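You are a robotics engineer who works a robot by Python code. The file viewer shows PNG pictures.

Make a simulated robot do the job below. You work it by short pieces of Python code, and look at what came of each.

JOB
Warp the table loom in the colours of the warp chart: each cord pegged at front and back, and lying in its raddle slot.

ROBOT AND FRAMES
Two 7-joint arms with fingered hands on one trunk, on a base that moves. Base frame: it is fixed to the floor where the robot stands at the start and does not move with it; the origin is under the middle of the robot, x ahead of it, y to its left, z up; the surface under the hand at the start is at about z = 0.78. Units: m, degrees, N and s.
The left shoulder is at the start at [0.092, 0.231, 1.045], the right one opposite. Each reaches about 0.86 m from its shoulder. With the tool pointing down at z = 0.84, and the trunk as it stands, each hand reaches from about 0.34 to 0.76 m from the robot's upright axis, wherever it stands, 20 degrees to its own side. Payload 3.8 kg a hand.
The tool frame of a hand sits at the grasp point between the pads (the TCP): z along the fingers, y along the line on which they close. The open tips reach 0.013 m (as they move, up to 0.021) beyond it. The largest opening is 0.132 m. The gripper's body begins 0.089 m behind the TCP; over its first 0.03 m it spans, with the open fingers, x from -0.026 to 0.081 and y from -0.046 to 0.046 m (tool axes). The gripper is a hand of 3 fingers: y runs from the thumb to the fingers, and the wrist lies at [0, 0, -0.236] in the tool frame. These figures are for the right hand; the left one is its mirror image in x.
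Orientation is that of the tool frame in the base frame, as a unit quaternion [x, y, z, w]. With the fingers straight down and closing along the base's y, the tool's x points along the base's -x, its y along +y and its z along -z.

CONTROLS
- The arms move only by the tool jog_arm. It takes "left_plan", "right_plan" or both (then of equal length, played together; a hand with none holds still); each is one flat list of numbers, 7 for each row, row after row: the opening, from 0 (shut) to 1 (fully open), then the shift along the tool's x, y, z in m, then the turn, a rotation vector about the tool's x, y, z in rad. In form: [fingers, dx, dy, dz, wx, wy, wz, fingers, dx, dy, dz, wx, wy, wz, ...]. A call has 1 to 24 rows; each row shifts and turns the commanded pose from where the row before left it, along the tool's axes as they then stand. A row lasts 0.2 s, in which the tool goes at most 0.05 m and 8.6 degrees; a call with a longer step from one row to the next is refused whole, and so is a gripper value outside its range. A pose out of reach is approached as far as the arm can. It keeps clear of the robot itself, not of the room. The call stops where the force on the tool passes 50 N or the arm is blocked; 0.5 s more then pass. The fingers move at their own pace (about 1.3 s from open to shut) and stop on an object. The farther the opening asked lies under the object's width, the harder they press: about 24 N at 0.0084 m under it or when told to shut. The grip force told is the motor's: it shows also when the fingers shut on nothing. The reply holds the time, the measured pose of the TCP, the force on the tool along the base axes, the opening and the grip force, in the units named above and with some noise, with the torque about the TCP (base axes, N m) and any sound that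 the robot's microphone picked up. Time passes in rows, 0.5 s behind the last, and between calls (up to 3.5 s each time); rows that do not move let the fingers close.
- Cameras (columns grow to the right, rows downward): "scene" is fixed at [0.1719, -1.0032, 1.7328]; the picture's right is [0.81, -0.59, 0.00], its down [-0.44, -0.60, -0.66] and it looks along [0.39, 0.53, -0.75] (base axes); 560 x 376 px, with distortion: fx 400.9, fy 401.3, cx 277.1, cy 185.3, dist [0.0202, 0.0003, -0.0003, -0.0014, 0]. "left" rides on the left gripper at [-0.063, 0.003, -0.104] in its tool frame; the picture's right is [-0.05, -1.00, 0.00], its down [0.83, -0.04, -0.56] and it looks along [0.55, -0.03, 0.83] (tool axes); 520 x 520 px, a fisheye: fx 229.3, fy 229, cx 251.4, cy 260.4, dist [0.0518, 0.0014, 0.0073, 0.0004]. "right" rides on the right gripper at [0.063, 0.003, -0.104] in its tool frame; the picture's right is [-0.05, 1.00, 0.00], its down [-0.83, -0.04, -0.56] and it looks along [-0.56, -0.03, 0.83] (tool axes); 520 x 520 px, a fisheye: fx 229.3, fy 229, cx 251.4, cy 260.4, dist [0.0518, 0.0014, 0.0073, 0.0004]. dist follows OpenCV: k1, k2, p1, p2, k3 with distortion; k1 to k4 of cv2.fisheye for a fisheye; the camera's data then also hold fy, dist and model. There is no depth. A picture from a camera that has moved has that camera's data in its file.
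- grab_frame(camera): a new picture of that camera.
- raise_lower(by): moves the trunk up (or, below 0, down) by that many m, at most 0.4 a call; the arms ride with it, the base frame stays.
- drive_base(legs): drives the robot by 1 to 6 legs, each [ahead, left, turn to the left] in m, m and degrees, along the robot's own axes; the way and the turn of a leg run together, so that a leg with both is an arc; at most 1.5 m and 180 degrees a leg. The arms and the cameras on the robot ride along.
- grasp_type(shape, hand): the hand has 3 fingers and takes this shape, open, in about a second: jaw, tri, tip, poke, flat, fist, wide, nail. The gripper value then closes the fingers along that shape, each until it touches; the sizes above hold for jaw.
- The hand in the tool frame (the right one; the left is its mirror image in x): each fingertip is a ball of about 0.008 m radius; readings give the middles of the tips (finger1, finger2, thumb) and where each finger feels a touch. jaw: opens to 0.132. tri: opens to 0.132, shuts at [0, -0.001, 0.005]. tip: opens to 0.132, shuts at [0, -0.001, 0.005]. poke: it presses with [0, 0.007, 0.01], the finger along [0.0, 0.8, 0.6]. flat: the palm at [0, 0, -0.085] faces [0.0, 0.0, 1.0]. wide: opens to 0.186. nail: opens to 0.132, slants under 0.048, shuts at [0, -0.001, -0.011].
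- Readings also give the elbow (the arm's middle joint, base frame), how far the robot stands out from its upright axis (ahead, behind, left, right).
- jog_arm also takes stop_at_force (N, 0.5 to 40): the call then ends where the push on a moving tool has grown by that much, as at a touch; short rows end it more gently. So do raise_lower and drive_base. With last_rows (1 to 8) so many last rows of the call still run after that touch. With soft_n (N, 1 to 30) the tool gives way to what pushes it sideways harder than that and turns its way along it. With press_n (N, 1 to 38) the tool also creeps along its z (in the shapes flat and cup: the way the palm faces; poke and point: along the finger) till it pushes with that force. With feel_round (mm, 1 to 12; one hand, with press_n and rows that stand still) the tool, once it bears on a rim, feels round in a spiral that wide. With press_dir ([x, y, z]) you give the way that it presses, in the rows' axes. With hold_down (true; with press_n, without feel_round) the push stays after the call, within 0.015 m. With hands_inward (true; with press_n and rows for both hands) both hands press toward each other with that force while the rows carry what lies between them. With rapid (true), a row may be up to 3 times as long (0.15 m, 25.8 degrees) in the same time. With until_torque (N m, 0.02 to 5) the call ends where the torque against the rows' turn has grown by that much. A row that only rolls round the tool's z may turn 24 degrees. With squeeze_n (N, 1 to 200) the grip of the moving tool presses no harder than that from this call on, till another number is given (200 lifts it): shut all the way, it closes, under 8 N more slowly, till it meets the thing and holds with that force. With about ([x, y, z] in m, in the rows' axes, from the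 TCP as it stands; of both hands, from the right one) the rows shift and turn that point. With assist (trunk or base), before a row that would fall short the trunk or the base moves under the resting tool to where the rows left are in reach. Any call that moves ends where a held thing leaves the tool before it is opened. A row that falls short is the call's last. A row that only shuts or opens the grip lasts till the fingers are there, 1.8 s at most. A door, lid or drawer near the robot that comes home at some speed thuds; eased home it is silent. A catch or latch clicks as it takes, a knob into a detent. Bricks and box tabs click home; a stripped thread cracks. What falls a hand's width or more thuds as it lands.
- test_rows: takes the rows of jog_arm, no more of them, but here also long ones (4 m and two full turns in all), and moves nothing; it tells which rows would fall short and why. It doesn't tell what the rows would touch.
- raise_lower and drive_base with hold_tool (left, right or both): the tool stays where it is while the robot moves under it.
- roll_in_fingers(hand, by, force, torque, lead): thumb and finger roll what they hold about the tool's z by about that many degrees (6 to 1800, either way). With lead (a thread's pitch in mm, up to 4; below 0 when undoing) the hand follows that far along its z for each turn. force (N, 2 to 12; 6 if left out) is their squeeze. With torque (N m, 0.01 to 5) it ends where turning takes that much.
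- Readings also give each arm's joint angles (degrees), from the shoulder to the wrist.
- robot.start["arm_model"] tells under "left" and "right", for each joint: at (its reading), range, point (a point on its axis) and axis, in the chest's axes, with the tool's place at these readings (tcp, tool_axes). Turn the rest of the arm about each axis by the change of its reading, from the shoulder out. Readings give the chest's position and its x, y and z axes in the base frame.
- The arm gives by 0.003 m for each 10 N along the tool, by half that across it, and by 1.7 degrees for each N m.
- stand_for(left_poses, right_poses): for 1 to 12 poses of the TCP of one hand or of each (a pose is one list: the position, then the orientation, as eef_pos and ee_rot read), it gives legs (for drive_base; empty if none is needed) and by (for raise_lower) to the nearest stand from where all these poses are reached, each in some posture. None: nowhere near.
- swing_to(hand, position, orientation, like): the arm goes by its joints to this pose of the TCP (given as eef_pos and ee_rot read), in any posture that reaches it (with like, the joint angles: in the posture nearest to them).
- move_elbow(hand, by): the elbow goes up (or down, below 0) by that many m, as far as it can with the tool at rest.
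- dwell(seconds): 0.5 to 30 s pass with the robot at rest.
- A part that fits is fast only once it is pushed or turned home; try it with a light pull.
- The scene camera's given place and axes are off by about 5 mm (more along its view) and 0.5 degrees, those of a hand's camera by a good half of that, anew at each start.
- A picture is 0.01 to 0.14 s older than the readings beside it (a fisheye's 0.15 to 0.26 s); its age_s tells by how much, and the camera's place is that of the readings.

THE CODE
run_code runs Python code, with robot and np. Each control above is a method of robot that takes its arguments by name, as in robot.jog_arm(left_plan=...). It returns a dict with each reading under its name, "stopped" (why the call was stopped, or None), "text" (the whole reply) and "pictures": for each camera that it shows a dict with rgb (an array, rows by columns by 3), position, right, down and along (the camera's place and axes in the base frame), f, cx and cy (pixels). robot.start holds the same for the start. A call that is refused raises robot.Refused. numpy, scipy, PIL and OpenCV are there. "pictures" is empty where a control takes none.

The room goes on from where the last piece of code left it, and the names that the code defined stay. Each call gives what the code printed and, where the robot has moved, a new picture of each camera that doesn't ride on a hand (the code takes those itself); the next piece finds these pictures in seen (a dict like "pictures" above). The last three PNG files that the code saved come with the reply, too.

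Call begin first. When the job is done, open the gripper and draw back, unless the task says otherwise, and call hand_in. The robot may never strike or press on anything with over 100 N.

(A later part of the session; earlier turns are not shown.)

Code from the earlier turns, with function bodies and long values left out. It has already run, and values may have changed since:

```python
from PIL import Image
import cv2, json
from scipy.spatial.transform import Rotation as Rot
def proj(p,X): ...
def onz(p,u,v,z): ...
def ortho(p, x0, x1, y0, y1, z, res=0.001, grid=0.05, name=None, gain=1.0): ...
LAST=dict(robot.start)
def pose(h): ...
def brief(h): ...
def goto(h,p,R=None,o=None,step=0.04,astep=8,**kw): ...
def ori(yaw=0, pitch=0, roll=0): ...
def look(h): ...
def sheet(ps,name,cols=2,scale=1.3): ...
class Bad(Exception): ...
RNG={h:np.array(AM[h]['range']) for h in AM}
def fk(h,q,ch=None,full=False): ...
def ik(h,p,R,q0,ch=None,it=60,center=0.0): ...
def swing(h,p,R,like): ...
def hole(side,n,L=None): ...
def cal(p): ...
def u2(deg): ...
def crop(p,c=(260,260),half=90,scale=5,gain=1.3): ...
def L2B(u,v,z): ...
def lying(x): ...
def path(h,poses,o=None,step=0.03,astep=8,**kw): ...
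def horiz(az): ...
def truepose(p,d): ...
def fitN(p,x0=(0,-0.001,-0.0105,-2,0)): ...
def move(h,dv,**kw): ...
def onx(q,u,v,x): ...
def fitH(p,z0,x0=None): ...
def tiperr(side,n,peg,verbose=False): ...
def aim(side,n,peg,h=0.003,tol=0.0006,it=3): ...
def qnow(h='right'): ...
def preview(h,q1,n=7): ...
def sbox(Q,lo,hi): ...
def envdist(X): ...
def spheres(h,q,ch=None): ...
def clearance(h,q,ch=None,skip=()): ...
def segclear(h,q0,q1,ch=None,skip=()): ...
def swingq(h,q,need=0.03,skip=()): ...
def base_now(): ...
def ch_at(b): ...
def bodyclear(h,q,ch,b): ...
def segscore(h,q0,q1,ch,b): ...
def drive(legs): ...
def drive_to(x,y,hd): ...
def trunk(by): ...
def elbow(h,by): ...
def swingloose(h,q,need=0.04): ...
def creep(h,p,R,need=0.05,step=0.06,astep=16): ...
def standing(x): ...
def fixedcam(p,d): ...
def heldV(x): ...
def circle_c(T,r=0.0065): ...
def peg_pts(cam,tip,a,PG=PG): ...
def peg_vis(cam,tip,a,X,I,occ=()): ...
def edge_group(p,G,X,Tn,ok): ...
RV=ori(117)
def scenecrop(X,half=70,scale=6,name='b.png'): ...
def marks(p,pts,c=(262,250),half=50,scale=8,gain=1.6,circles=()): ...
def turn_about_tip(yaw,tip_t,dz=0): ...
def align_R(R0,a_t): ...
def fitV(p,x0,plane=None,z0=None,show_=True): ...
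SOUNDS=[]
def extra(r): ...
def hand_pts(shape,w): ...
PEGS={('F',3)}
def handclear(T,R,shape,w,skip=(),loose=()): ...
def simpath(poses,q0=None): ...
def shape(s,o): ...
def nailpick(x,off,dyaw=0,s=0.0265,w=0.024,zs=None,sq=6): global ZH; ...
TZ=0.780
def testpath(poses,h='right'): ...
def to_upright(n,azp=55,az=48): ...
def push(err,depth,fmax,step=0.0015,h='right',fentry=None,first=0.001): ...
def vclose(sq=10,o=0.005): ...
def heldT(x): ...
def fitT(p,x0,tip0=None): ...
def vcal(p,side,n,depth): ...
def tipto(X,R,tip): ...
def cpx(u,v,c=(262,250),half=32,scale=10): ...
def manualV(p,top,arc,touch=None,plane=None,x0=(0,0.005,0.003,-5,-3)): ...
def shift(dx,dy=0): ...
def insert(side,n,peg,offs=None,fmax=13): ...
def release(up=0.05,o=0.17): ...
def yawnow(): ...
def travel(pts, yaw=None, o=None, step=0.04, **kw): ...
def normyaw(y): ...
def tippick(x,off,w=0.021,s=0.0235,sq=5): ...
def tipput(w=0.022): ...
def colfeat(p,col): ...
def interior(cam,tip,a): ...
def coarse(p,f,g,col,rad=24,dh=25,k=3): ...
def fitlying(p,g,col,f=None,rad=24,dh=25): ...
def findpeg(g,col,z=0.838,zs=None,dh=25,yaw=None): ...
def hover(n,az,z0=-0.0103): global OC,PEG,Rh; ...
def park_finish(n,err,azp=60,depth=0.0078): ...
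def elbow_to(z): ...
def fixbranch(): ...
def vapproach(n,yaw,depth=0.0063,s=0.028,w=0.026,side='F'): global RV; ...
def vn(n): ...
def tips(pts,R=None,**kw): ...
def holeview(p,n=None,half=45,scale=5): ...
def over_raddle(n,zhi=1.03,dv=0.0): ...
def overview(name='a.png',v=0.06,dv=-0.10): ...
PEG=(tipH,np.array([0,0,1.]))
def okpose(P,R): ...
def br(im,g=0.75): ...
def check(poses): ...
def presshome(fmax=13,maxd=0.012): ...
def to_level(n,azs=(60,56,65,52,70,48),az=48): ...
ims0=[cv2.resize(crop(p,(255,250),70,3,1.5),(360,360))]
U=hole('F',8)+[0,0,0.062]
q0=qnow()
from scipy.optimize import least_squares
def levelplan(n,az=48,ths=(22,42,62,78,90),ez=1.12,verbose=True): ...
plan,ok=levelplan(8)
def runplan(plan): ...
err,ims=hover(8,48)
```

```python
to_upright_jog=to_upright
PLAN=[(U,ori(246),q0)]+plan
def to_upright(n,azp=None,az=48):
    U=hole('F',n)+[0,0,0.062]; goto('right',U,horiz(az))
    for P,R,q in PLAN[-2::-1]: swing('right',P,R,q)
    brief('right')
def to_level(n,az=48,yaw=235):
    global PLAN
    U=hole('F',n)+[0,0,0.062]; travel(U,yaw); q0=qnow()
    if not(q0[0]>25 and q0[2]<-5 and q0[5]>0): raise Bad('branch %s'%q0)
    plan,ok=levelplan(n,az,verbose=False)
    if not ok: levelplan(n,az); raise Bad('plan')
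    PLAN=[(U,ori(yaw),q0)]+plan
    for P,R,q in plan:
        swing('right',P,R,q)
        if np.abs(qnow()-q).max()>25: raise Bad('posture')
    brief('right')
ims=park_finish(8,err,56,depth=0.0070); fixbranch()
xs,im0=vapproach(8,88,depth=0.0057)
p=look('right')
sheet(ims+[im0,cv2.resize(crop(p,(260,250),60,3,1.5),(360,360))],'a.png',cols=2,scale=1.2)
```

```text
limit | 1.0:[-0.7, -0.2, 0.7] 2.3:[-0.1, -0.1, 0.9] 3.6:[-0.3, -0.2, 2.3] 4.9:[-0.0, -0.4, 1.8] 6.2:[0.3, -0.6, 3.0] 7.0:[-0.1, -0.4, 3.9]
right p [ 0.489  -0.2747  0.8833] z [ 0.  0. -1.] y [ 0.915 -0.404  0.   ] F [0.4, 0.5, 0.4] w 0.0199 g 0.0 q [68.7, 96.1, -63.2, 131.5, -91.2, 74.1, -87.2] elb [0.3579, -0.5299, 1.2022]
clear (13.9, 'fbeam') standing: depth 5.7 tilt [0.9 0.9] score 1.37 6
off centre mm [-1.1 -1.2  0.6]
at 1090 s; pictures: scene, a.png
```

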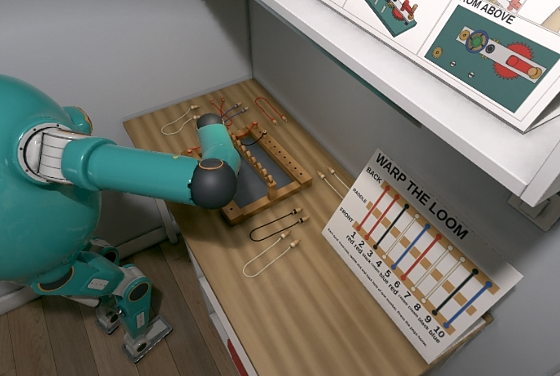

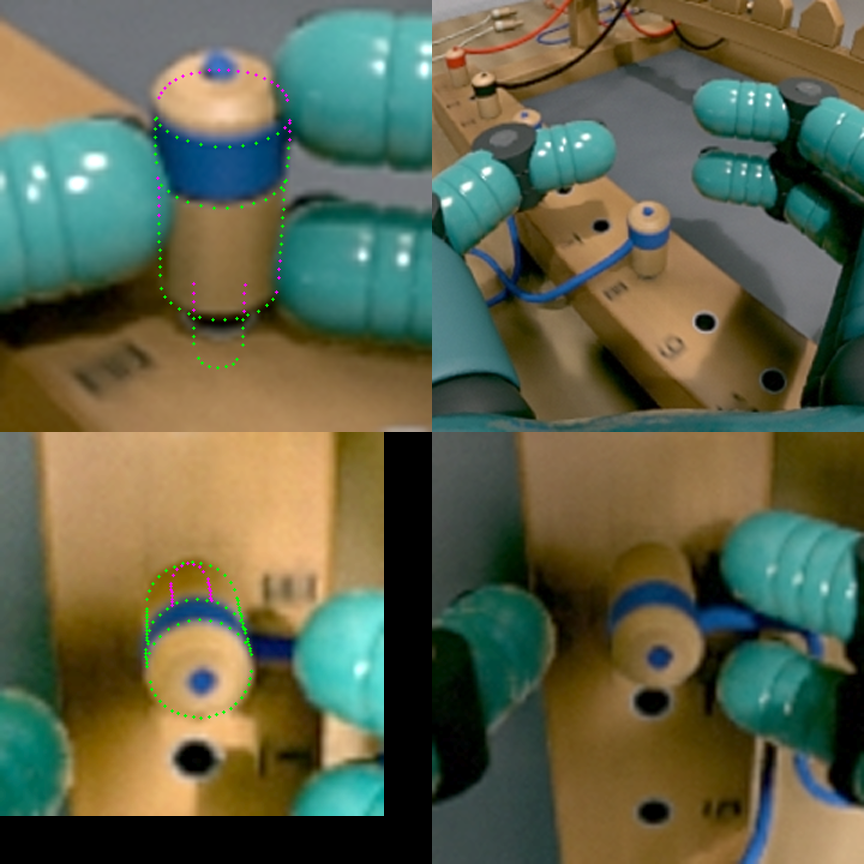

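```python
def vlift(n,xs,side='F'):
    global PEG
    p2=vclose(10,0.003); tipH=vcal(p2,side,n,xs[2]); PEG=(tipH,np.array([0,0,1.0]))
    move('right',[0,0,0.009],step=0.003); move('right',[0,0,0.03],step=0.012); PEGS.discard((side,n))
    print(LAST['right_fingertips'],LAST.get('right_touch'),LAST['right_grip_force'])
    if not LAST.get('right_touch') or LAST['right_grip_force']<2: raise Bad('lost')
    return p2
def safe_tips(pts,cmin=0.03,**kw):
    q=qnow()
    for X in pts:
        q,e=ik('right',tipto(X,RV,PEG[0]),RV,q,center=0.0); c=clearance('right',q,skip=('tip',))
        if c[0]<cmin and c[1].split('/')[0] in('shelf','chart','lwall','bwall'): raise Bad('clearance %s at %s'%(c,X))
    tips(pts,**kw)
def lead(n,dv=0.0):
    v=vn(n)+dv
    safe_tips([L2B(0.08,v,1.035),L2B(0.14,v,1.015),L2B(0.19,v,0.99),L2B(0.23,v,0.955)],step=0.014)
    p=cal(look('right')); print(LAST['right_fingertips'],LAST['right_grip_force'],LAST['right_mean force'],clearance('right',qnow()))
    c=proj(p,L2B(0.125,vn(n),0.89)); im=crop(p,c,90,4,1.0); im=br(im)
    for k in range(1,11):
        uv=(proj(p,L2B(0.125,vn(k),0.902))-(np.floor(c)-90))*4
        cv2.putText(im,str(k),(int(uv[0])+14,int(uv[1])+6),0,0.6,(255,255,0),1,cv2.LINE_AA)
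    return im
p2=vlift(8,xs)
safe_tips([L2B(-0.02,vn(8),0.90),L2B(-0.01,vn(6),0.99),L2B(0.02,vn(5),1.03)],step=0.025)
shift(0.045)
im=lead(5); sheet([im,cv2.resize(crop(p2,(260,250),60,3,1.5),(360,360))],'a.png',scale=1.0)
```

```text
[[0.0113, 0.0088, 0.0052], [-0.013, 0.0086, 0.005], [0.0, -0.0095, 0.0024]] [[0.0064, 0.0072, 0.0033], [-0.0062, 0.006, 0.0054], [0.0003, -0.0034, 0.0037]] 10.6 0.0053 [-0.17, -0.04, -0.06]
tip by hole [ 0.   3.2 32.8] 1
[[0.0121, 0.0091, 0.0036], [-0.013, 0.0086, 0.005], [0.0, -0.0095, 0.0024]] [[0.0061, 0.0072, 0.0042], [-0.0059, 0.0061, 0.005], [0.0006, -0.0029, 0.004]] 10.0
base [0.1151, -0.0484, 14.6] (0.074, 'lwall/knuckle')
[[0.0121, 0.0091, 0.0036], [-0.013, 0.0086, 0.005], [0.0, -0.0095, 0.0024]] 9.9 [-0.25, 0.02, 0.08] (0.107, 'bwall/knuckle')
at 1104 s; pictures: scene, a.png
```

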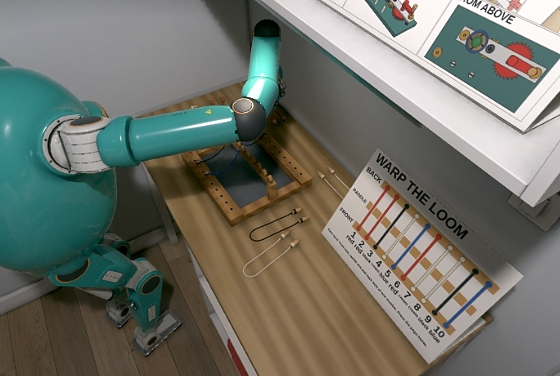

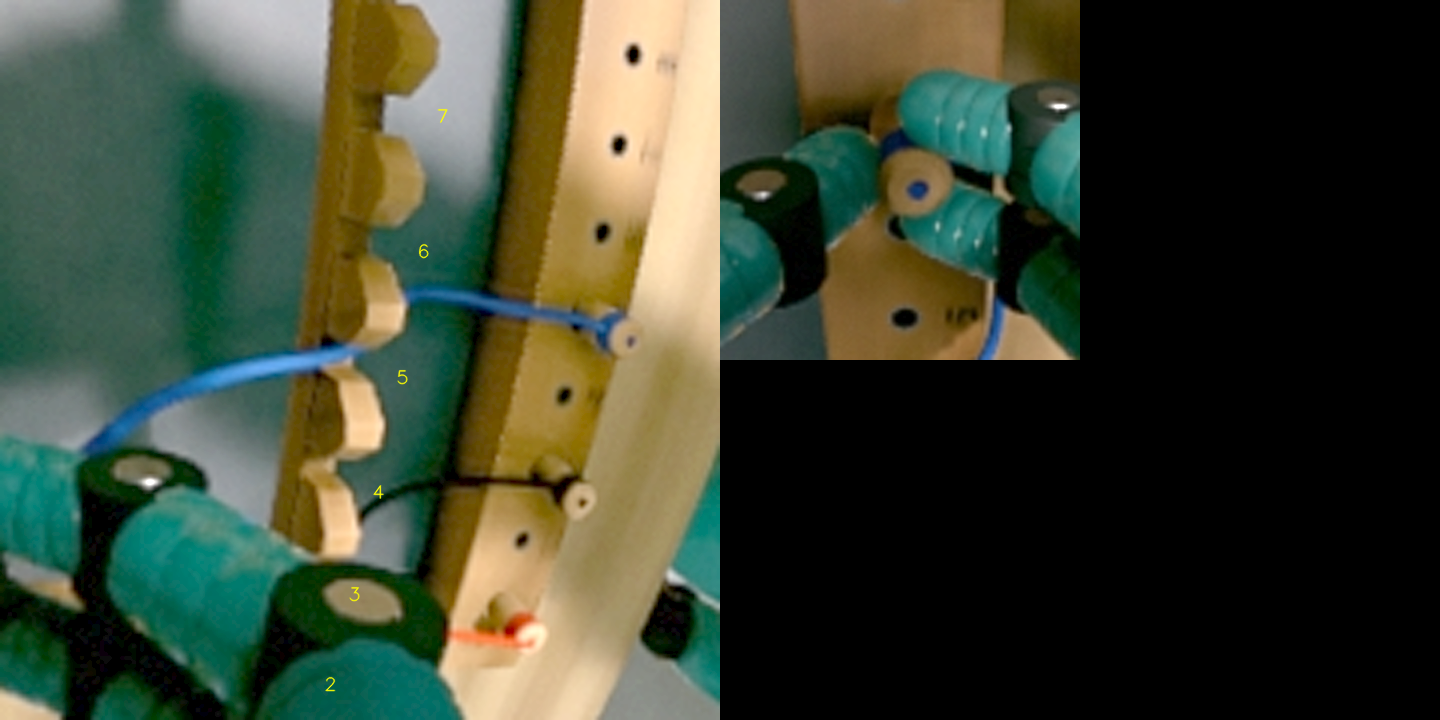

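```python
def descend(n):
    v=vn(n)
    tips([L2B(0.255,v,0.91),L2B(0.258,v,0.865),L2B(0.25,v,0.837)],step=0.014)
    tips([L2B(0.25,v,0.826)],step=0.005,stop_at_force=2.5)
    err,p=tiperr('B',n,PEG); print(LAST['right_fingertips'],LAST.get('right_touch'),LAST['right_grip_force'],LAST['right_mean force'])
    return [holeview(p),cv2.resize(br(p['rgb']),(450,450))]
sheet(descend(5),'a.png',scale=1.3)
```

```text
tip-hole mm [-0.7 -1.6  5. ] axis [ 0.003  0.001 -1.   ] ['B2', 'B6', 'B7', 'B8', 'B9']
[[0.0121, 0.0091, 0.0036], [-0.013, 0.0086, 0.005], [0.0, -0.0095, 0.0024]] [[0.006, 0.0057, 0.0041], [-0.0062, 0.0056, 0.0053], [0.0, -0.0036, 0.0041]] 9.9 [0.29, 0.14, 0.03]
at 1108 s; pictures: scene, a.png
```

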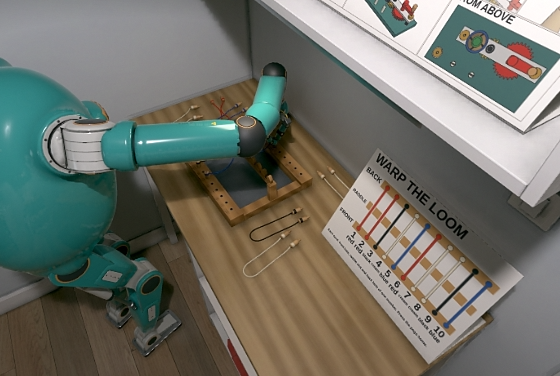

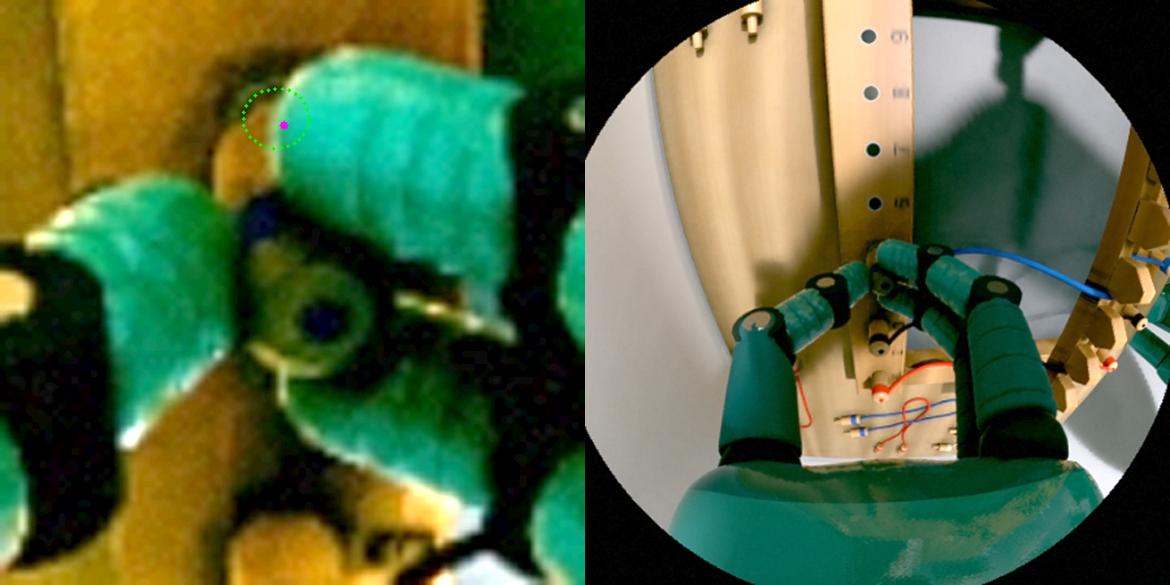

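```python
def finish(side,n,v=None):
    res,p0=insert(side,n,PEG)
    p=look('right'); print(res,LAST['right_fingertips'],LAST['right_grip_force'],SOUNDS[-3:])
    if res=='snap':
        release(0.05); PEGS.add((side,n))
        if side=='B': overview(v=vn(n) if v is None else v)
    else:
        sheet([holeview(p0),cv2.resize(crop(p,(260,250),45,5,2),(450,450))],'a.png'); raise Bad(res)
PEG=(np.array([0.0,0.0022,0.0328]),PEG[1])
finish('B',5,v=0.0)
```

```text
tip-hole mm [ 0.4 -1.7  5.2] axis [ 0.003  0.001 -1.   ] ['B2', 'B6', 'B7', 'B8', 'B9']
tip-hole mm [0.1 0.7 2.4] axis [ 0.003  0.001 -1.   ] ['B2', 'B6', 'B7', 'B8', 'B9']
tip-hole mm [-0.5 -0.2  2.3] axis [ 0.003  0.001 -1.   ] ['B2', 'B6', 'B7', 'B8', 'B9']
(0, 0) 0.7:[-0.0, 0.3, -0.0] 1.7:[-0.5, 0.2, 0.2] 2.7:[-0.2, -0.0, 0.9] 3.7:[-0.2, -0.2, 1.4]
heard: snap
snap 6:[-0.6, -0.9, 2.1] 8:[-0.3, -1.1, 3.8] 10:[-0.0, -0.8, 5.3] 12:[-0.4, -1.0, 7.3] 14:[0.5, -1.0, 5.7] 16:[0.3, -0.7, 6.7]
snap [[0.0118, 0.0077, 0.0036], [-0.0127, 0.0068, 0.0047], [-0.0003, -0.0075, 0.0032]] 10.0 ['heard: snap', 'heard: snap', 'heard: snap']
at 1129 s; pictures: scene, a.png
```

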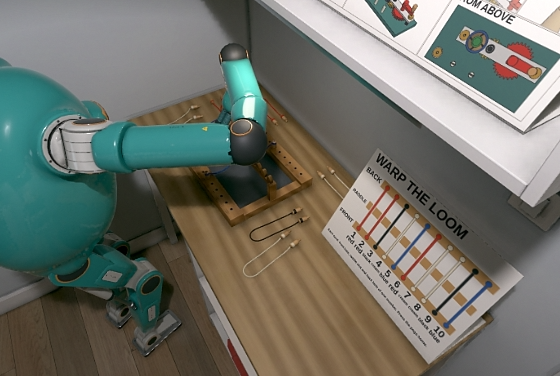

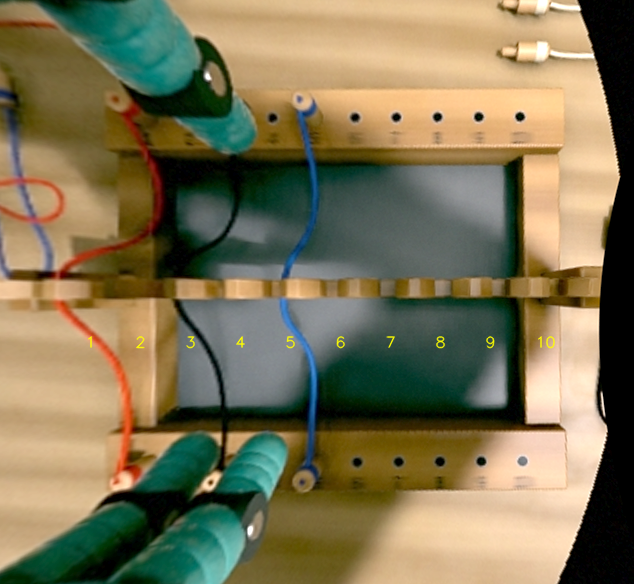

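```python
travel([[0.60,0.0,0.97],[0.59,0.13,0.88]],87,o=0.9)
pa=cal(look('right'))
Image.fromarray(br(ortho(pa,0.44,0.72,0.02,0.29,TZ+0.005,res=0.0004))).save('a.png')
```

```text
at 1132 s; pictures: scene, a.png
```

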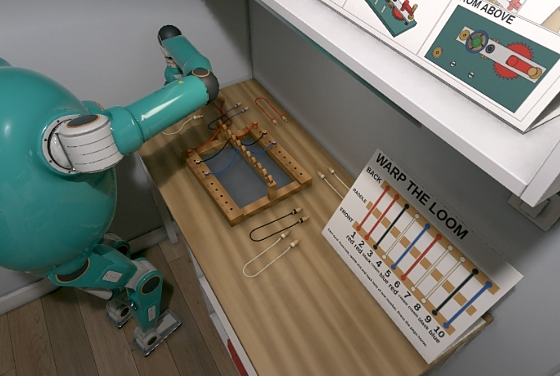

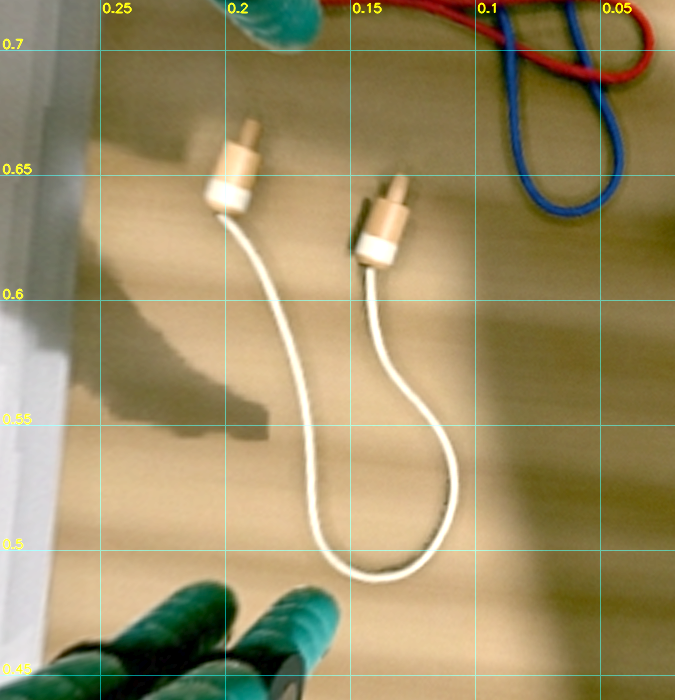

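```python
shape('nail',0.18)
route=[(np.array([0.60,0.08,0.92]),ori(160)),(np.array([0.61,0.08,0.92]),ori(240)),(np.array([0.62,0.11,0.90]),ori(300)),(np.array([0.635,0.135,0.85]),ori(340)),(np.array([0.625,0.138,0.775]),ori(340))]
check(route)
T=np.array([0.631,0.136,TZ-0.002])-0.0065*u2(340); print(handclear(T,ori(340),'nail',0.024,loose=[([0.652,0.196],340)]))
```

```text
right hand would fall short: row 7, 8 (row 7: joint 7 at its end (1 is at the shoulder); short by 0.004 m and 2.0 degrees; another posture of the arm reaches the last pos
[0.6  0.08 0.92] [ 99.  32. -70.  83. -93.  91.  16.] 0.0 (0.079, 'raddle/knuckle')
[0.61 0.08 0.92] [100.  32. -72.  80. -92.  91. -66.] 0.0 (0.093, 'raddle/knuckle')
[0.62 0.11 0.9 ] [ 100.   26.  -73.   71.  -93.   88. -130.] 0.0001 (0.088, 'lwall/cam')
[0.635 0.135 0.85 ] [ 100.   18.  -79.   57.  -92.   82. -172.] 0.0164 (0.057, 'table/tip')
[0.625 0.138 0.775] [  96.   14.  -86.   52.  -92.   74. -172.] 0.0204 (-0.018, 'table/tip')
(9.6, 'loose0')
at 1136 s; pictures: scene
```

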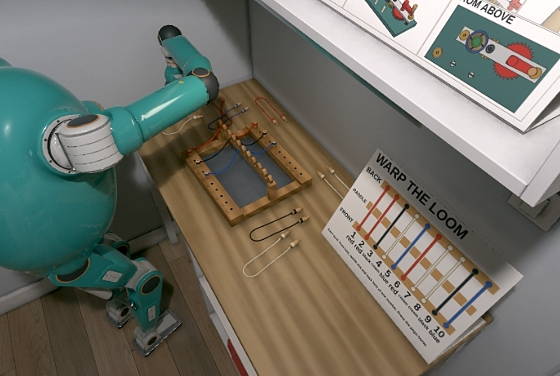

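```python
route=[(np.array([0.60,0.08,0.92]),ori(160)),(np.array([0.61,0.08,0.92]),ori(240)),(np.array([0.62,0.11,0.90]),ori(300)),(np.array([0.638,0.133,0.85]),ori(324)),(np.array([0.625,0.138,0.775]),ori(328))]
check(route)
path('right',route[:4])
x,off,im=findpeg([0.631,0.136,340],'cream',z=0.825,yaw=324,dh=15)
tip,a=lying(x); T=tip-0.026*a; T[2]=TZ-0.002; print(handclear(T,ori(x[2]-12),'nail',0.024,loose=[([0.652,0.196],340)])); brief('right')
Image.fromarray(im).save('a.png')
```

```text
every row is in reach
[0.6  0.08 0.92] [ 99.  32. -70.  83. -93.  91.  16.] 0.0 (0.079, 'raddle/knuckle')
[0.61 0.08 0.92] [100.  32. -72.  80. -92.  91. -66.] 0.0 (0.093, 'raddle/knuckle')
[0.62 0.11 0.9 ] [ 100.   26.  -73.   71.  -93.   88. -130.] 0.0001 (0.088, 'lwall/cam')
[0.638 0.133 0.85 ] [  98.   18.  -76.   57.  -95.   84. -160.] 0.0 (0.057, 'table/tip')
[0.625 0.138 0.775] [  93.   13.  -79.   52.  -98.   77. -165.] 0.0 (-0.018, 'table/tip')
peg [  0.6298   0.1349 340.3121] score 1.45 1.82
(9.6, 'loose0')
right p [0.6409 0.131  0.8255] z [-0.001  0.003 -1.   ] y [0.586 0.81  0.001] F [0.3, 0.2, 0.9] w 0.0242 g 0.2 q [96.6, 17.0, -77.2, 55.0, -95.5, 81.4, -161.6] elb [0.525, -0.1424, 1.1082]
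at 1145 s; pictures: scene, a.png
```

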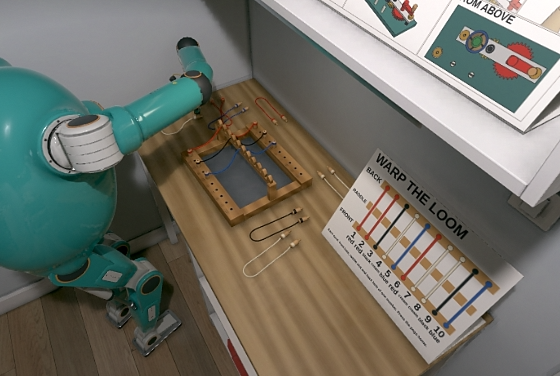

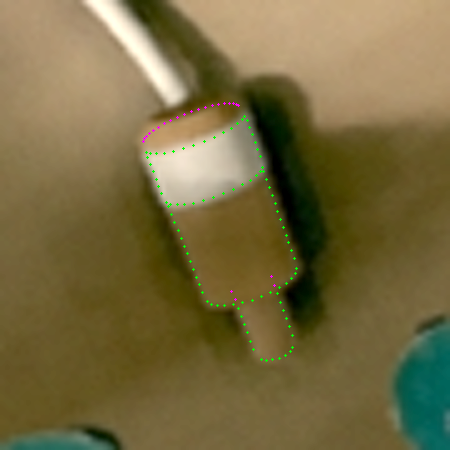

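```python
p=nailpick(x,off,dyaw=-12,s=0.026); ims0=[cv2.resize(crop(p,(255,250),70,3,1.5),(360,360))]
path('right',[(np.array([0.56,0.12,0.93]),ori(285)),(np.array([0.47,0.10,1.04]),ori(240,20))],step=0.025,astep=7)
shift(-0.045)
LP=[(np.array([0.435,0.035,1.115]),ori(235,38)),(np.array([0.43,-0.04,1.085]),ori(235,25)),(np.array([0.43,-0.11,1.03]),ori(235,10)),(np.array([0.43,-0.18,0.93]),ori(235))]
path('right',LP,step=0.016,astep=5)
p=cal(look('right')); print(LAST['right_fingertips'],LAST['right_grip_force'],LAST['right_width']); brief('right')
sheet([br(p['rgb']),ims0[0]],'a.png',scale=1.4)
```

```text
touch at 0.7776 [None, [-0.0124, 0.0167, -0.0031], [0.0002, -0.0215, -0.0029]]
[[0.0119, 0.0119, -0.0113], [-0.0115, 0.0118, -0.0107], [0.0011, -0.0144, -0.013]] [[0.0087, 0.0088, -0.0095], [-0.0111, 0.0073, -0.0086], [0.0007, -0.0089, -0.0099]] 6.3
[[0.0119, 0.0119, -0.0113], [-0.0115, 0.0118, -0.0107], [-0.0007, -0.0142, -0.0123]] [[0.0091, 0.0058, -0.011], [-0.0111, 0.0043, -0.0107], [0.0004, -0.0084, -0.0114]] 4.2 0.0106
base [0.0708, -0.0472, 14.6] (0.077, 'lwall/knuckle')
[[0.0125, 0.0133, -0.0113], [-0.0119, 0.011, -0.0121], [-0.0007, -0.0142, -0.0123]] 4.5 0.0099
right p [ 0.431  -0.1811  0.9307] z [ 0.002  0.001 -1.   ] y [ 0.819 -0.573  0.001] F [-1.0, 0.3, 0.4] w 0.0099 g 4.5 q [79.1, 80.8, -57.7, 141.6, -87.2, 87.8, -50.8] elb [0.4244, -0.4791, 1.1786]
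at 1164 s; pictures: scene, a.png
```

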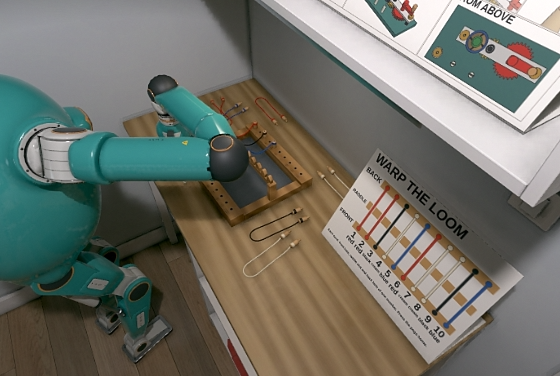

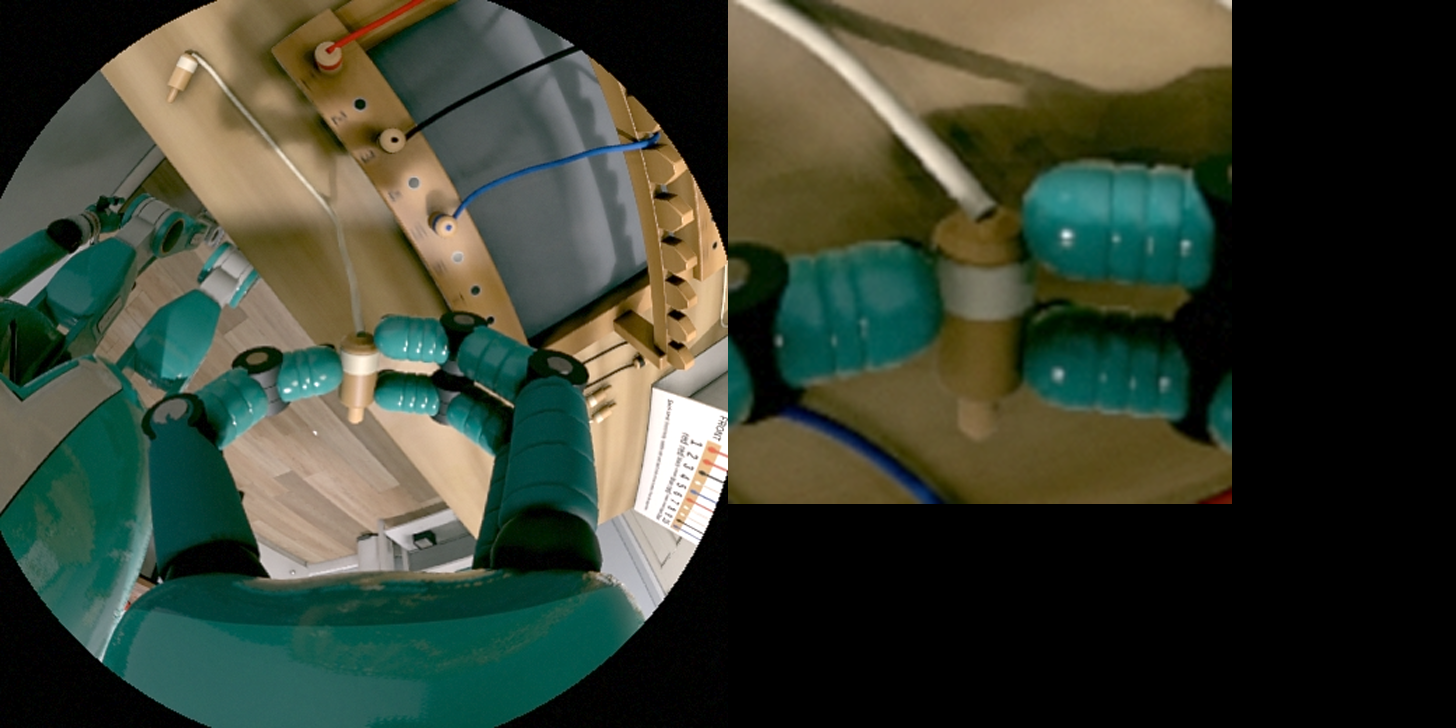

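```python
def pegpix(p,a,b,s=1.0):
    A=onz(p,a[0]/s,a[1]/s,TZ+0.0065); B=onz(p,b[0]/s,b[1]/s,TZ+0.0065); c=(A+B)/2
    return [round(c[0],4),round(c[1],4),round(np.degrees(np.arctan2(B[1]-A[1],B[0]-A[0]))%360,1)]
GB=pegpix(p,(191,53),(170,101),1.4); print(GB)
to_level(7)
err,ims=hover(7,48); sheet(ims,'a.png',cols=3,scale=1.0); print(LAST['right_width'])
```

```text
[np.float64(0.4215), np.float64(0.0145), np.float64(201.7)]
right p [ 0.4894 -0.2444  0.8834] z [0.67  0.742 0.   ] y [ 0.742 -0.67   0.   ] F [-0.8, 0.5, -0.5] w 0.0096 g 3.7 q [-0.6, 90.3, -48.3, 123.5, -109.1, -53.0, -108.9] elb [0.2573, -0.5818, 1.1255]
in hand [ -0.1  -1.2 -10.3] [-4.8 -0.2] score 1.34
clear (2.3, 'fbeam')
tip-hole mm [-0.5  2.9  4.1] axis [ 0.    -0.004 -1.   ] ['F7', 'F8']
tip-hole mm [-0.3  0.2  3.5] axis [-0.    -0.003 -1.   ] ['F7', 'F8']
0.0088
at 1178 s; pictures: scene, a.png
```

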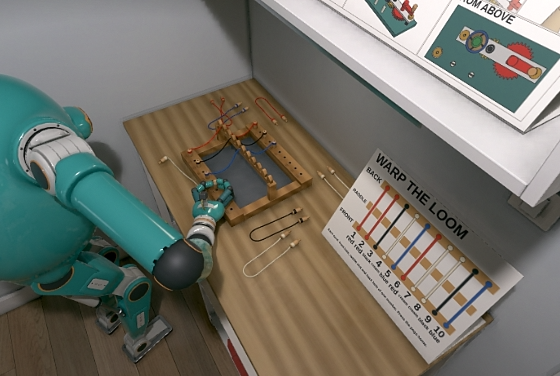

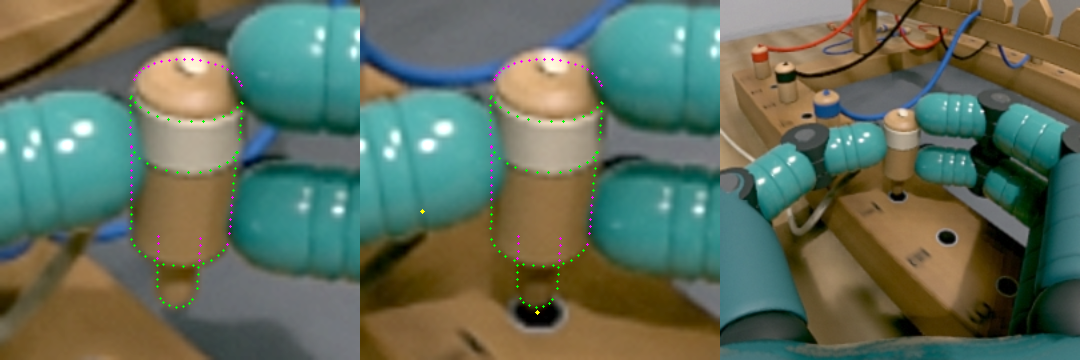

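```python
def park_and_approach(n,err,yaw=88,depth=0.0074):
    ims=park_finish(n,err,56,depth=depth); fixbranch()
    xs,im0=vapproach(n,yaw,depth=depth-0.0014)
    p=look('right')
    sheet(ims+[im0,cv2.resize(br(crop(p,(260,250),60,3,1.0)),(360,360))],'a.png',cols=2,scale=1.1)
    return xs
xs=park_and_approach(7,err)
```

```text
limit | 1.0:[0.0, 0.3, -0.0] 2.3:[-0.1, -0.2, 0.8] 3.6:[-0.3, -0.2, 1.7] 4.9:[-0.1, -0.1, 1.2] 6.2:[-0.2, -0.2, 2.1] 7.4:[0.5, -0.3, 4.2]
right p [ 0.4901 -0.2446  0.8827] z [-0.006 -0.001 -1.   ] y [ 0.817 -0.577 -0.005] F [-0.1, -1.1, 0.3] w 0.0207 g 0.0 q [66.0, 88.9, -56.6, 130.9, -92.8, 80.0, -70.9] elb [0.383, -0.5189, 1.1735]
clear (13.6, 'fbeam') standing: depth 5.8 tilt [-0.1  3. ] score 1.42 4
off centre mm [ 0.4 -0.6  0.1]
at 1209 s; pictures: scene, a.png
```

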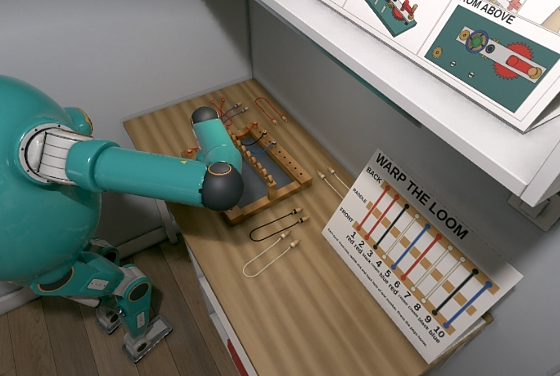

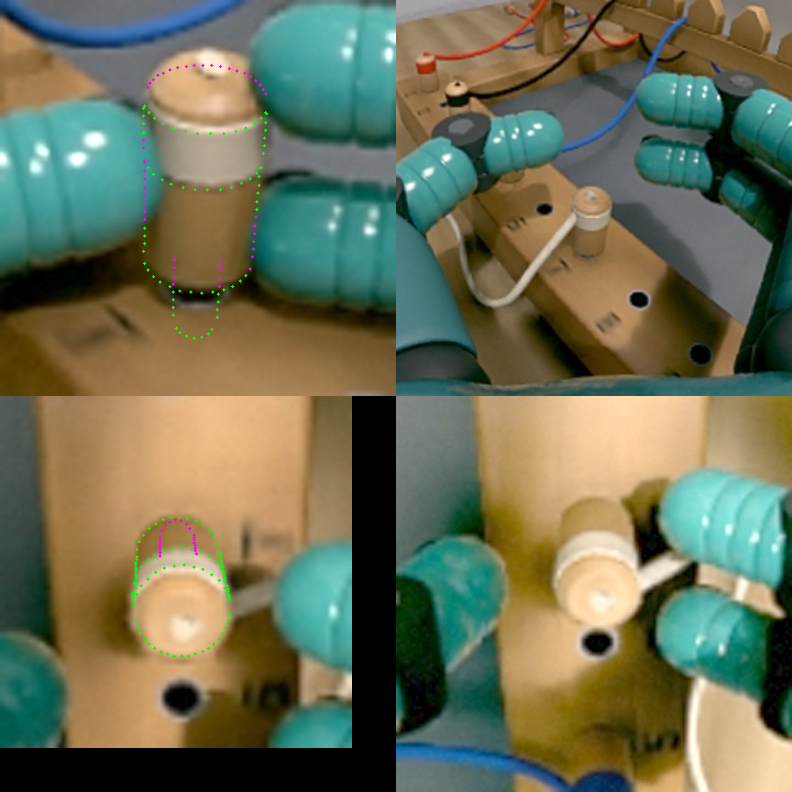

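```python
def to_front(n,src):
    tips([L2B(-0.025,vn(src),0.858),L2B(-0.025,vn(n),0.858),L2B(0.0,vn(n),0.852),L2B(0.0,vn(n),0.836)],step=0.02)
    tips([L2B(0.0,vn(n),0.826)],step=0.005,stop_at_force=2.5)
    err,p=tiperr('F',n,PEG); print(LAST['right_fingertips'],LAST.get('right_touch'),LAST['right_grip_force'],LAST['right_mean force'])
    return [holeview(p),cv2.resize(br(p['rgb']),(450,450))]
p2=vlift(7,xs)
sheet(to_front(4,7),'a.png',scale=1.3)
```

```text
[[0.0121, 0.0094, 0.0049], [-0.0122, 0.0111, 0.0052], [0.0, -0.0081, 0.0039]] [[0.0065, 0.0069, 0.0045], [-0.0058, 0.0077, 0.0041], [0.0003, -0.0034, 0.0032]] 7.3 0.0043 [0.39, -0.13, 0.18]
tip by hole [ 0.3  2.8 32.1] 3
[[0.0121, 0.0094, 0.0049], [-0.0119, 0.0101, 0.005], [0.0, -0.0081, 0.0039]] [[0.0065, 0.0073, 0.0058], [-0.0064, 0.0081, 0.0054], [-0.0012, -0.0025, 0.0034]] 7.3
tip-hole mm [-0.6  1.2  5.5] axis [-0.001  0.004 -1.   ] ['F6', 'F7', 'F8']
[[0.0121, 0.0094, 0.0049], [-0.0119, 0.0101, 0.005], [0.0, -0.0081, 0.0039]] [[0.0061, 0.0072, 0.0055], [-0.0061, 0.0074, 0.0045], [0.0001, -0.0033, 0.004]] 6.5 [0.42, -0.12, -0.32]
at 1218 s; pictures: scene, a.png
```

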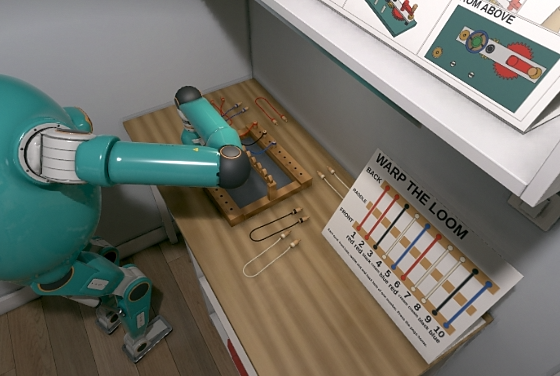

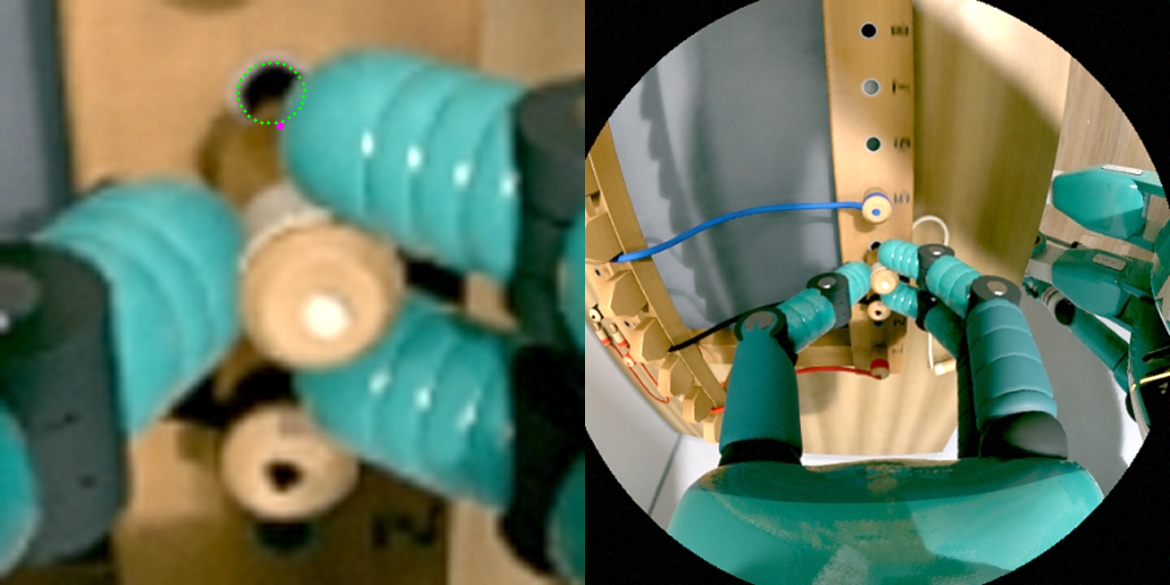

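```python
PEG=(np.array([0.0002,0.0024,0.0321]),PEG[1])
finish('F',4)
shape('nail',0.18)
travel([[0.45,-0.10,0.93],[0.42,0.01,0.90]],200)
x,off,im=findpeg(GB,'cream',z=0.825,dh=30)
tip,a=lying(x); T=tip-0.026*a; T[2]=TZ-0.002; print(handclear(T,ori(x[2]),'nail',0.024)); brief('right')
Image.fromarray(im).save('a.png')
```

```text
tip-hole mm [-0.3  1.3  5.6] axis [-0.001  0.004 -1.   ] ['F6', 'F7', 'F8']
tip-hole mm [0.5 0.6 2.4] axis [-0.001  0.004 -1.   ] ['F6', 'F7', 'F8']
tip-hole mm [-0.9  0.3  2.2] axis [-0.001  0.004 -1.   ] ['F6', 'F7', 'F8']
(0, 0) 0.7:[0.0, -0.1, 0.8] 1.7:[0.2, -0.6, 1.6] 2.7:[0.5, 0.1, 2.6]
(np.float64(1.9), np.float64(0.0)) 0.7:[-0.5, 0.1, 2.0]
(np.float64(-0.9), np.float64(1.6)) 0.7:[0.6, -0.8, 1.7] 1.7:[0.3, -0.4, 1.9]
(np.float64(-1.0), np.float64(-1.6)) 0.7:[0.4, 0.5, 1.3] 1.7:[0.4, 0.7, 2.0]
(np.float64(1.0), np.float64(1.6)) 0.7:[0.0, -0.9, 1.6] 1.7:[-0.8, -0.8, 2.0]
(np.float64(-1.9), np.float64(0.0)) 0.7:[1.3, 0.2, 0.9] 1.7:[0.7, 0.0, 2.2]
(np.float64(1.0), np.float64(-1.6)) 0.7:[-0.1, 0.5, 0.5] 1.7:[-0.2, 0.7, 0.6] 2.7:[-1.3, 0.4, 1.7] 3.7:[-0.9, 0.9, 2.1]
heard: snap
snap 6:[-1.0, 0.7, 3.0] 8:[-0.1, 0.5, 4.7] 10:[0.1, 0.6, 6.8] 12:[0.5, 1.5, 6.3] 14:[-0.1, 1.1, 6.4]
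snap [[0.0117, 0.0071, 0.0043], [-0.0121, 0.011, 0.0049], [0.0001, -0.0084, 0.0022]] 10.0 ['heard: snap', 'heard: snap', 'heard: snap']
peg [  0.4246   0.0013 196.9729] score 1.28 1.65
(9.4, 'fbeam')
right p [0.4137 0.01   0.8252] z [-0.001 -0.006 -1.   ] y [ 0.369 -0.929  0.006] F [-0.2, -1.3, -0.2] w 0.0232 g 0.1 q [81.9, 37.4, -72.8, 117.8, -107.6, 91.2, -0.8] elb [0.4945, -0.2753, 1.0666]
at 1267 s; pictures: scene, a.png
```

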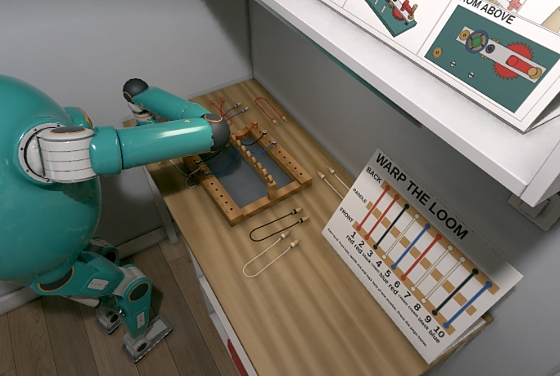

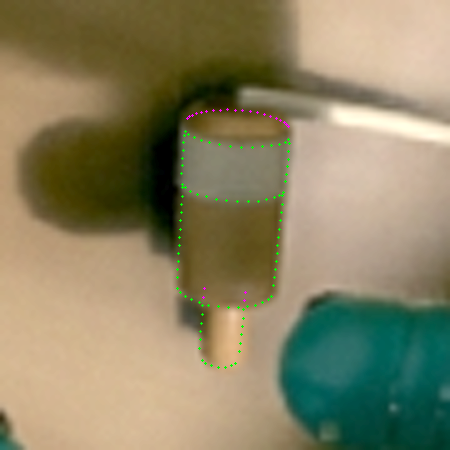

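```python
def nailslide(x,off,dyaw=0,s=0.026,w=0.026,slide=0.014,over=0.004):
    tip,a=lying(x); R=ori(x[2]+dyaw); T=tip-s*a+R.apply([0,0.0008,0])+off; a=np.r_[a[:2],0]
    T0=T+slide*a
    goto('right',[T0[0],T0[1],TZ+0.022],R,o=w/0.132,step=0.02)
    goto('right',[T0[0],T0[1],TZ-0.007],R,step=0.003,stop_at_force=1.8)
    z=pose('right')[0][2]; print('touch at %.4f'%z,LAST.get('right_touch'))
    if z>TZ+0.0005: raise Bad('early touch')
    T1=T-over*a
    goto('right',[T0[0],T0[1],z+0.0014],R); goto('right',[T1[0],T1[1],z+0.0014],R,step=0.003,stop_at_force=3)
    move('right',[0,0,0.03],step=0.01)
tip,a=lying(x); T=tip-0.022*a; T[2]=TZ-0.002; print(handclear(tip-0.030*a-[0,0,0.008],ori(x[2]),'nail',0.026))
nailslide(x,off)
x,off,im=findpeg(x,'cream',z=0.825,dh=25)
tip,a=lying(x); T=tip-0.026*a; T[2]=TZ-0.002; print(handclear(T,ori(x[2]),'nail',0.024))
Image.fromarray(im).save('a.png')
```

```text
(5.7, 'fbeam')
touch at 0.7763 None
peg [  0.4253   0.0013 196.5127] score 1.24 1.62
(9.1, 'fbeam')
at 1274 s; pictures: scene, a.png
```

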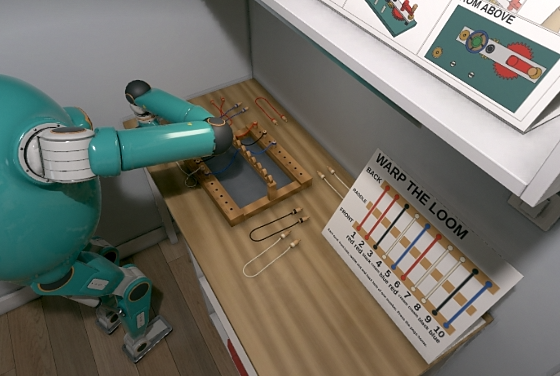

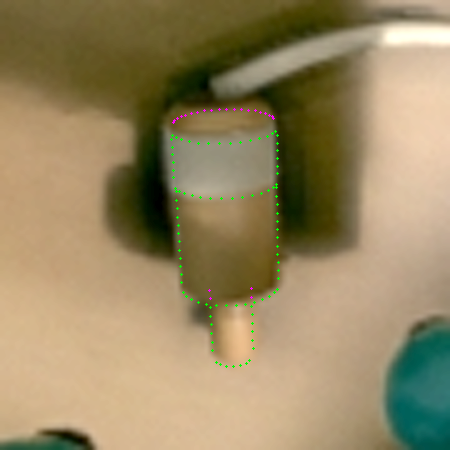

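```python
p=nailpick(x,off,s=0.0258); ims0=[cv2.resize(br(crop(p,(255,250),70,3,1.0)),(360,360))]
travel([[0.425,-0.02,0.88],[0.425,-0.12,0.90],[0.435,-0.22,0.90]],235,step=0.03)
to_level(7)
err,ims=hover(7,48); sheet(ims0+ims,'a.png',cols=2,scale=1.1); print(LAST['right_width'])
```

```text
touch at 0.7766 [[0.0105, 0.0164, -0.0026], None, None]
[[0.0118, 0.0112, -0.011], [-0.0118, 0.0105, -0.0113], [0.0005, -0.0153, -0.0123]] [[0.0101, 0.0067, -0.0084], [-0.0107, 0.0066, -0.0094], [-0.0001, -0.0097, -0.0103]] 6.5
[[0.0118, 0.0112, -0.011], [-0.0118, 0.0105, -0.0113], [0.0, -0.0164, -0.0117]] [[0.0087, 0.0047, -0.0099], [-0.0109, 0.0053, -0.0095], [-0.0001, -0.009, -0.0112]] 4.2 0.0091
right p [ 0.4924 -0.245   0.8831] z [ 0.668  0.744 -0.   ] y [ 0.744 -0.668  0.   ] F [0.7, 0.2, 0.1] w 0.009 g 3.7 q [-1.7, 89.9, -46.5, 123.3, -109.6, -52.2, -108.5] elb [0.2551, -0.5838, 1.1199]
in hand [  0.5  -1.4 -10.2] [-2.6 -1.3] score 1.32
clear (-1.2, 'fbeam')
tip-hole mm [-1.8  1.8  4.7] axis [ 0.003 -0.003 -1.   ] ['F7', 'F8']
tip-hole mm [0.1 0.8 2.8] axis [ 0.003 -0.003 -1.   ] ['F7', 'F8']
tip-hole mm [-0.3 -0.5  2.1] axis [ 0.003 -0.003 -1.   ] ['F8']
0.009
at 1298 s; pictures: scene, a.png
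```

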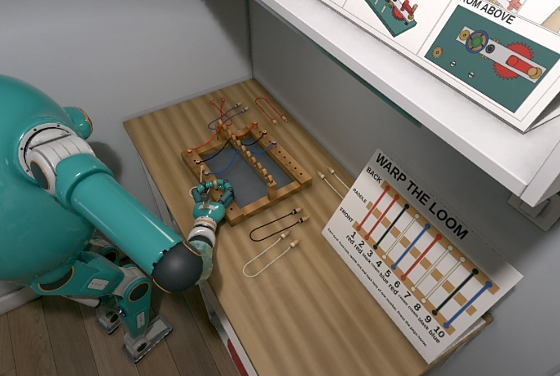

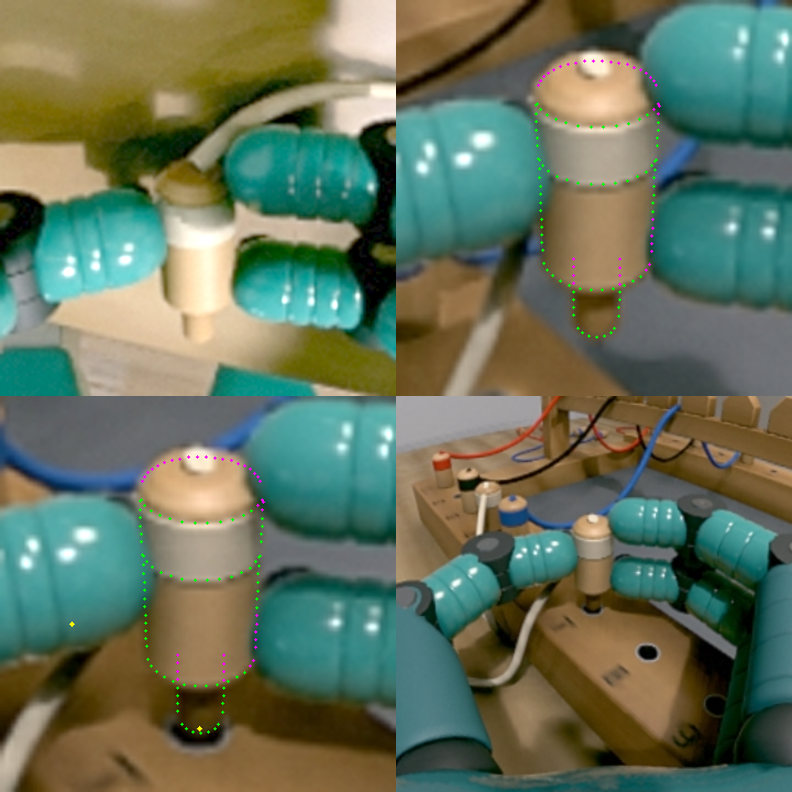

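```python
xs=park_and_approach(7,err,depth=0.0072)
```

```text
limit | 1.0:[-0.2, -0.2, 0.4] 2.3:[0.0, 0.3, 1.2] 3.6:[-0.2, -0.8, 1.8] 4.9:[0.0, -0.5, 3.0] 6.2:[-0.2, -0.4, 2.3] 7.2:[0.0, -0.3, 4.5]
right p [ 0.4895 -0.2446  0.8827] z [-0.005  0.004 -1.   ] y [ 0.817 -0.577 -0.006] F [-0.6, -0.1, -0.1] w 0.0214 g 0.0 q [65.4, 89.0, -56.4, 130.8, -92.8, 79.7, -71.0] elb [0.3804, -0.5186, 1.17]
clear (13.8, 'fbeam') standing: depth 5.7 tilt [-2.5  2.7] score 1.28 6
off centre mm [ 0.1  1.2 -2.4]
at 1331 s; pictures: scene, a.png
```

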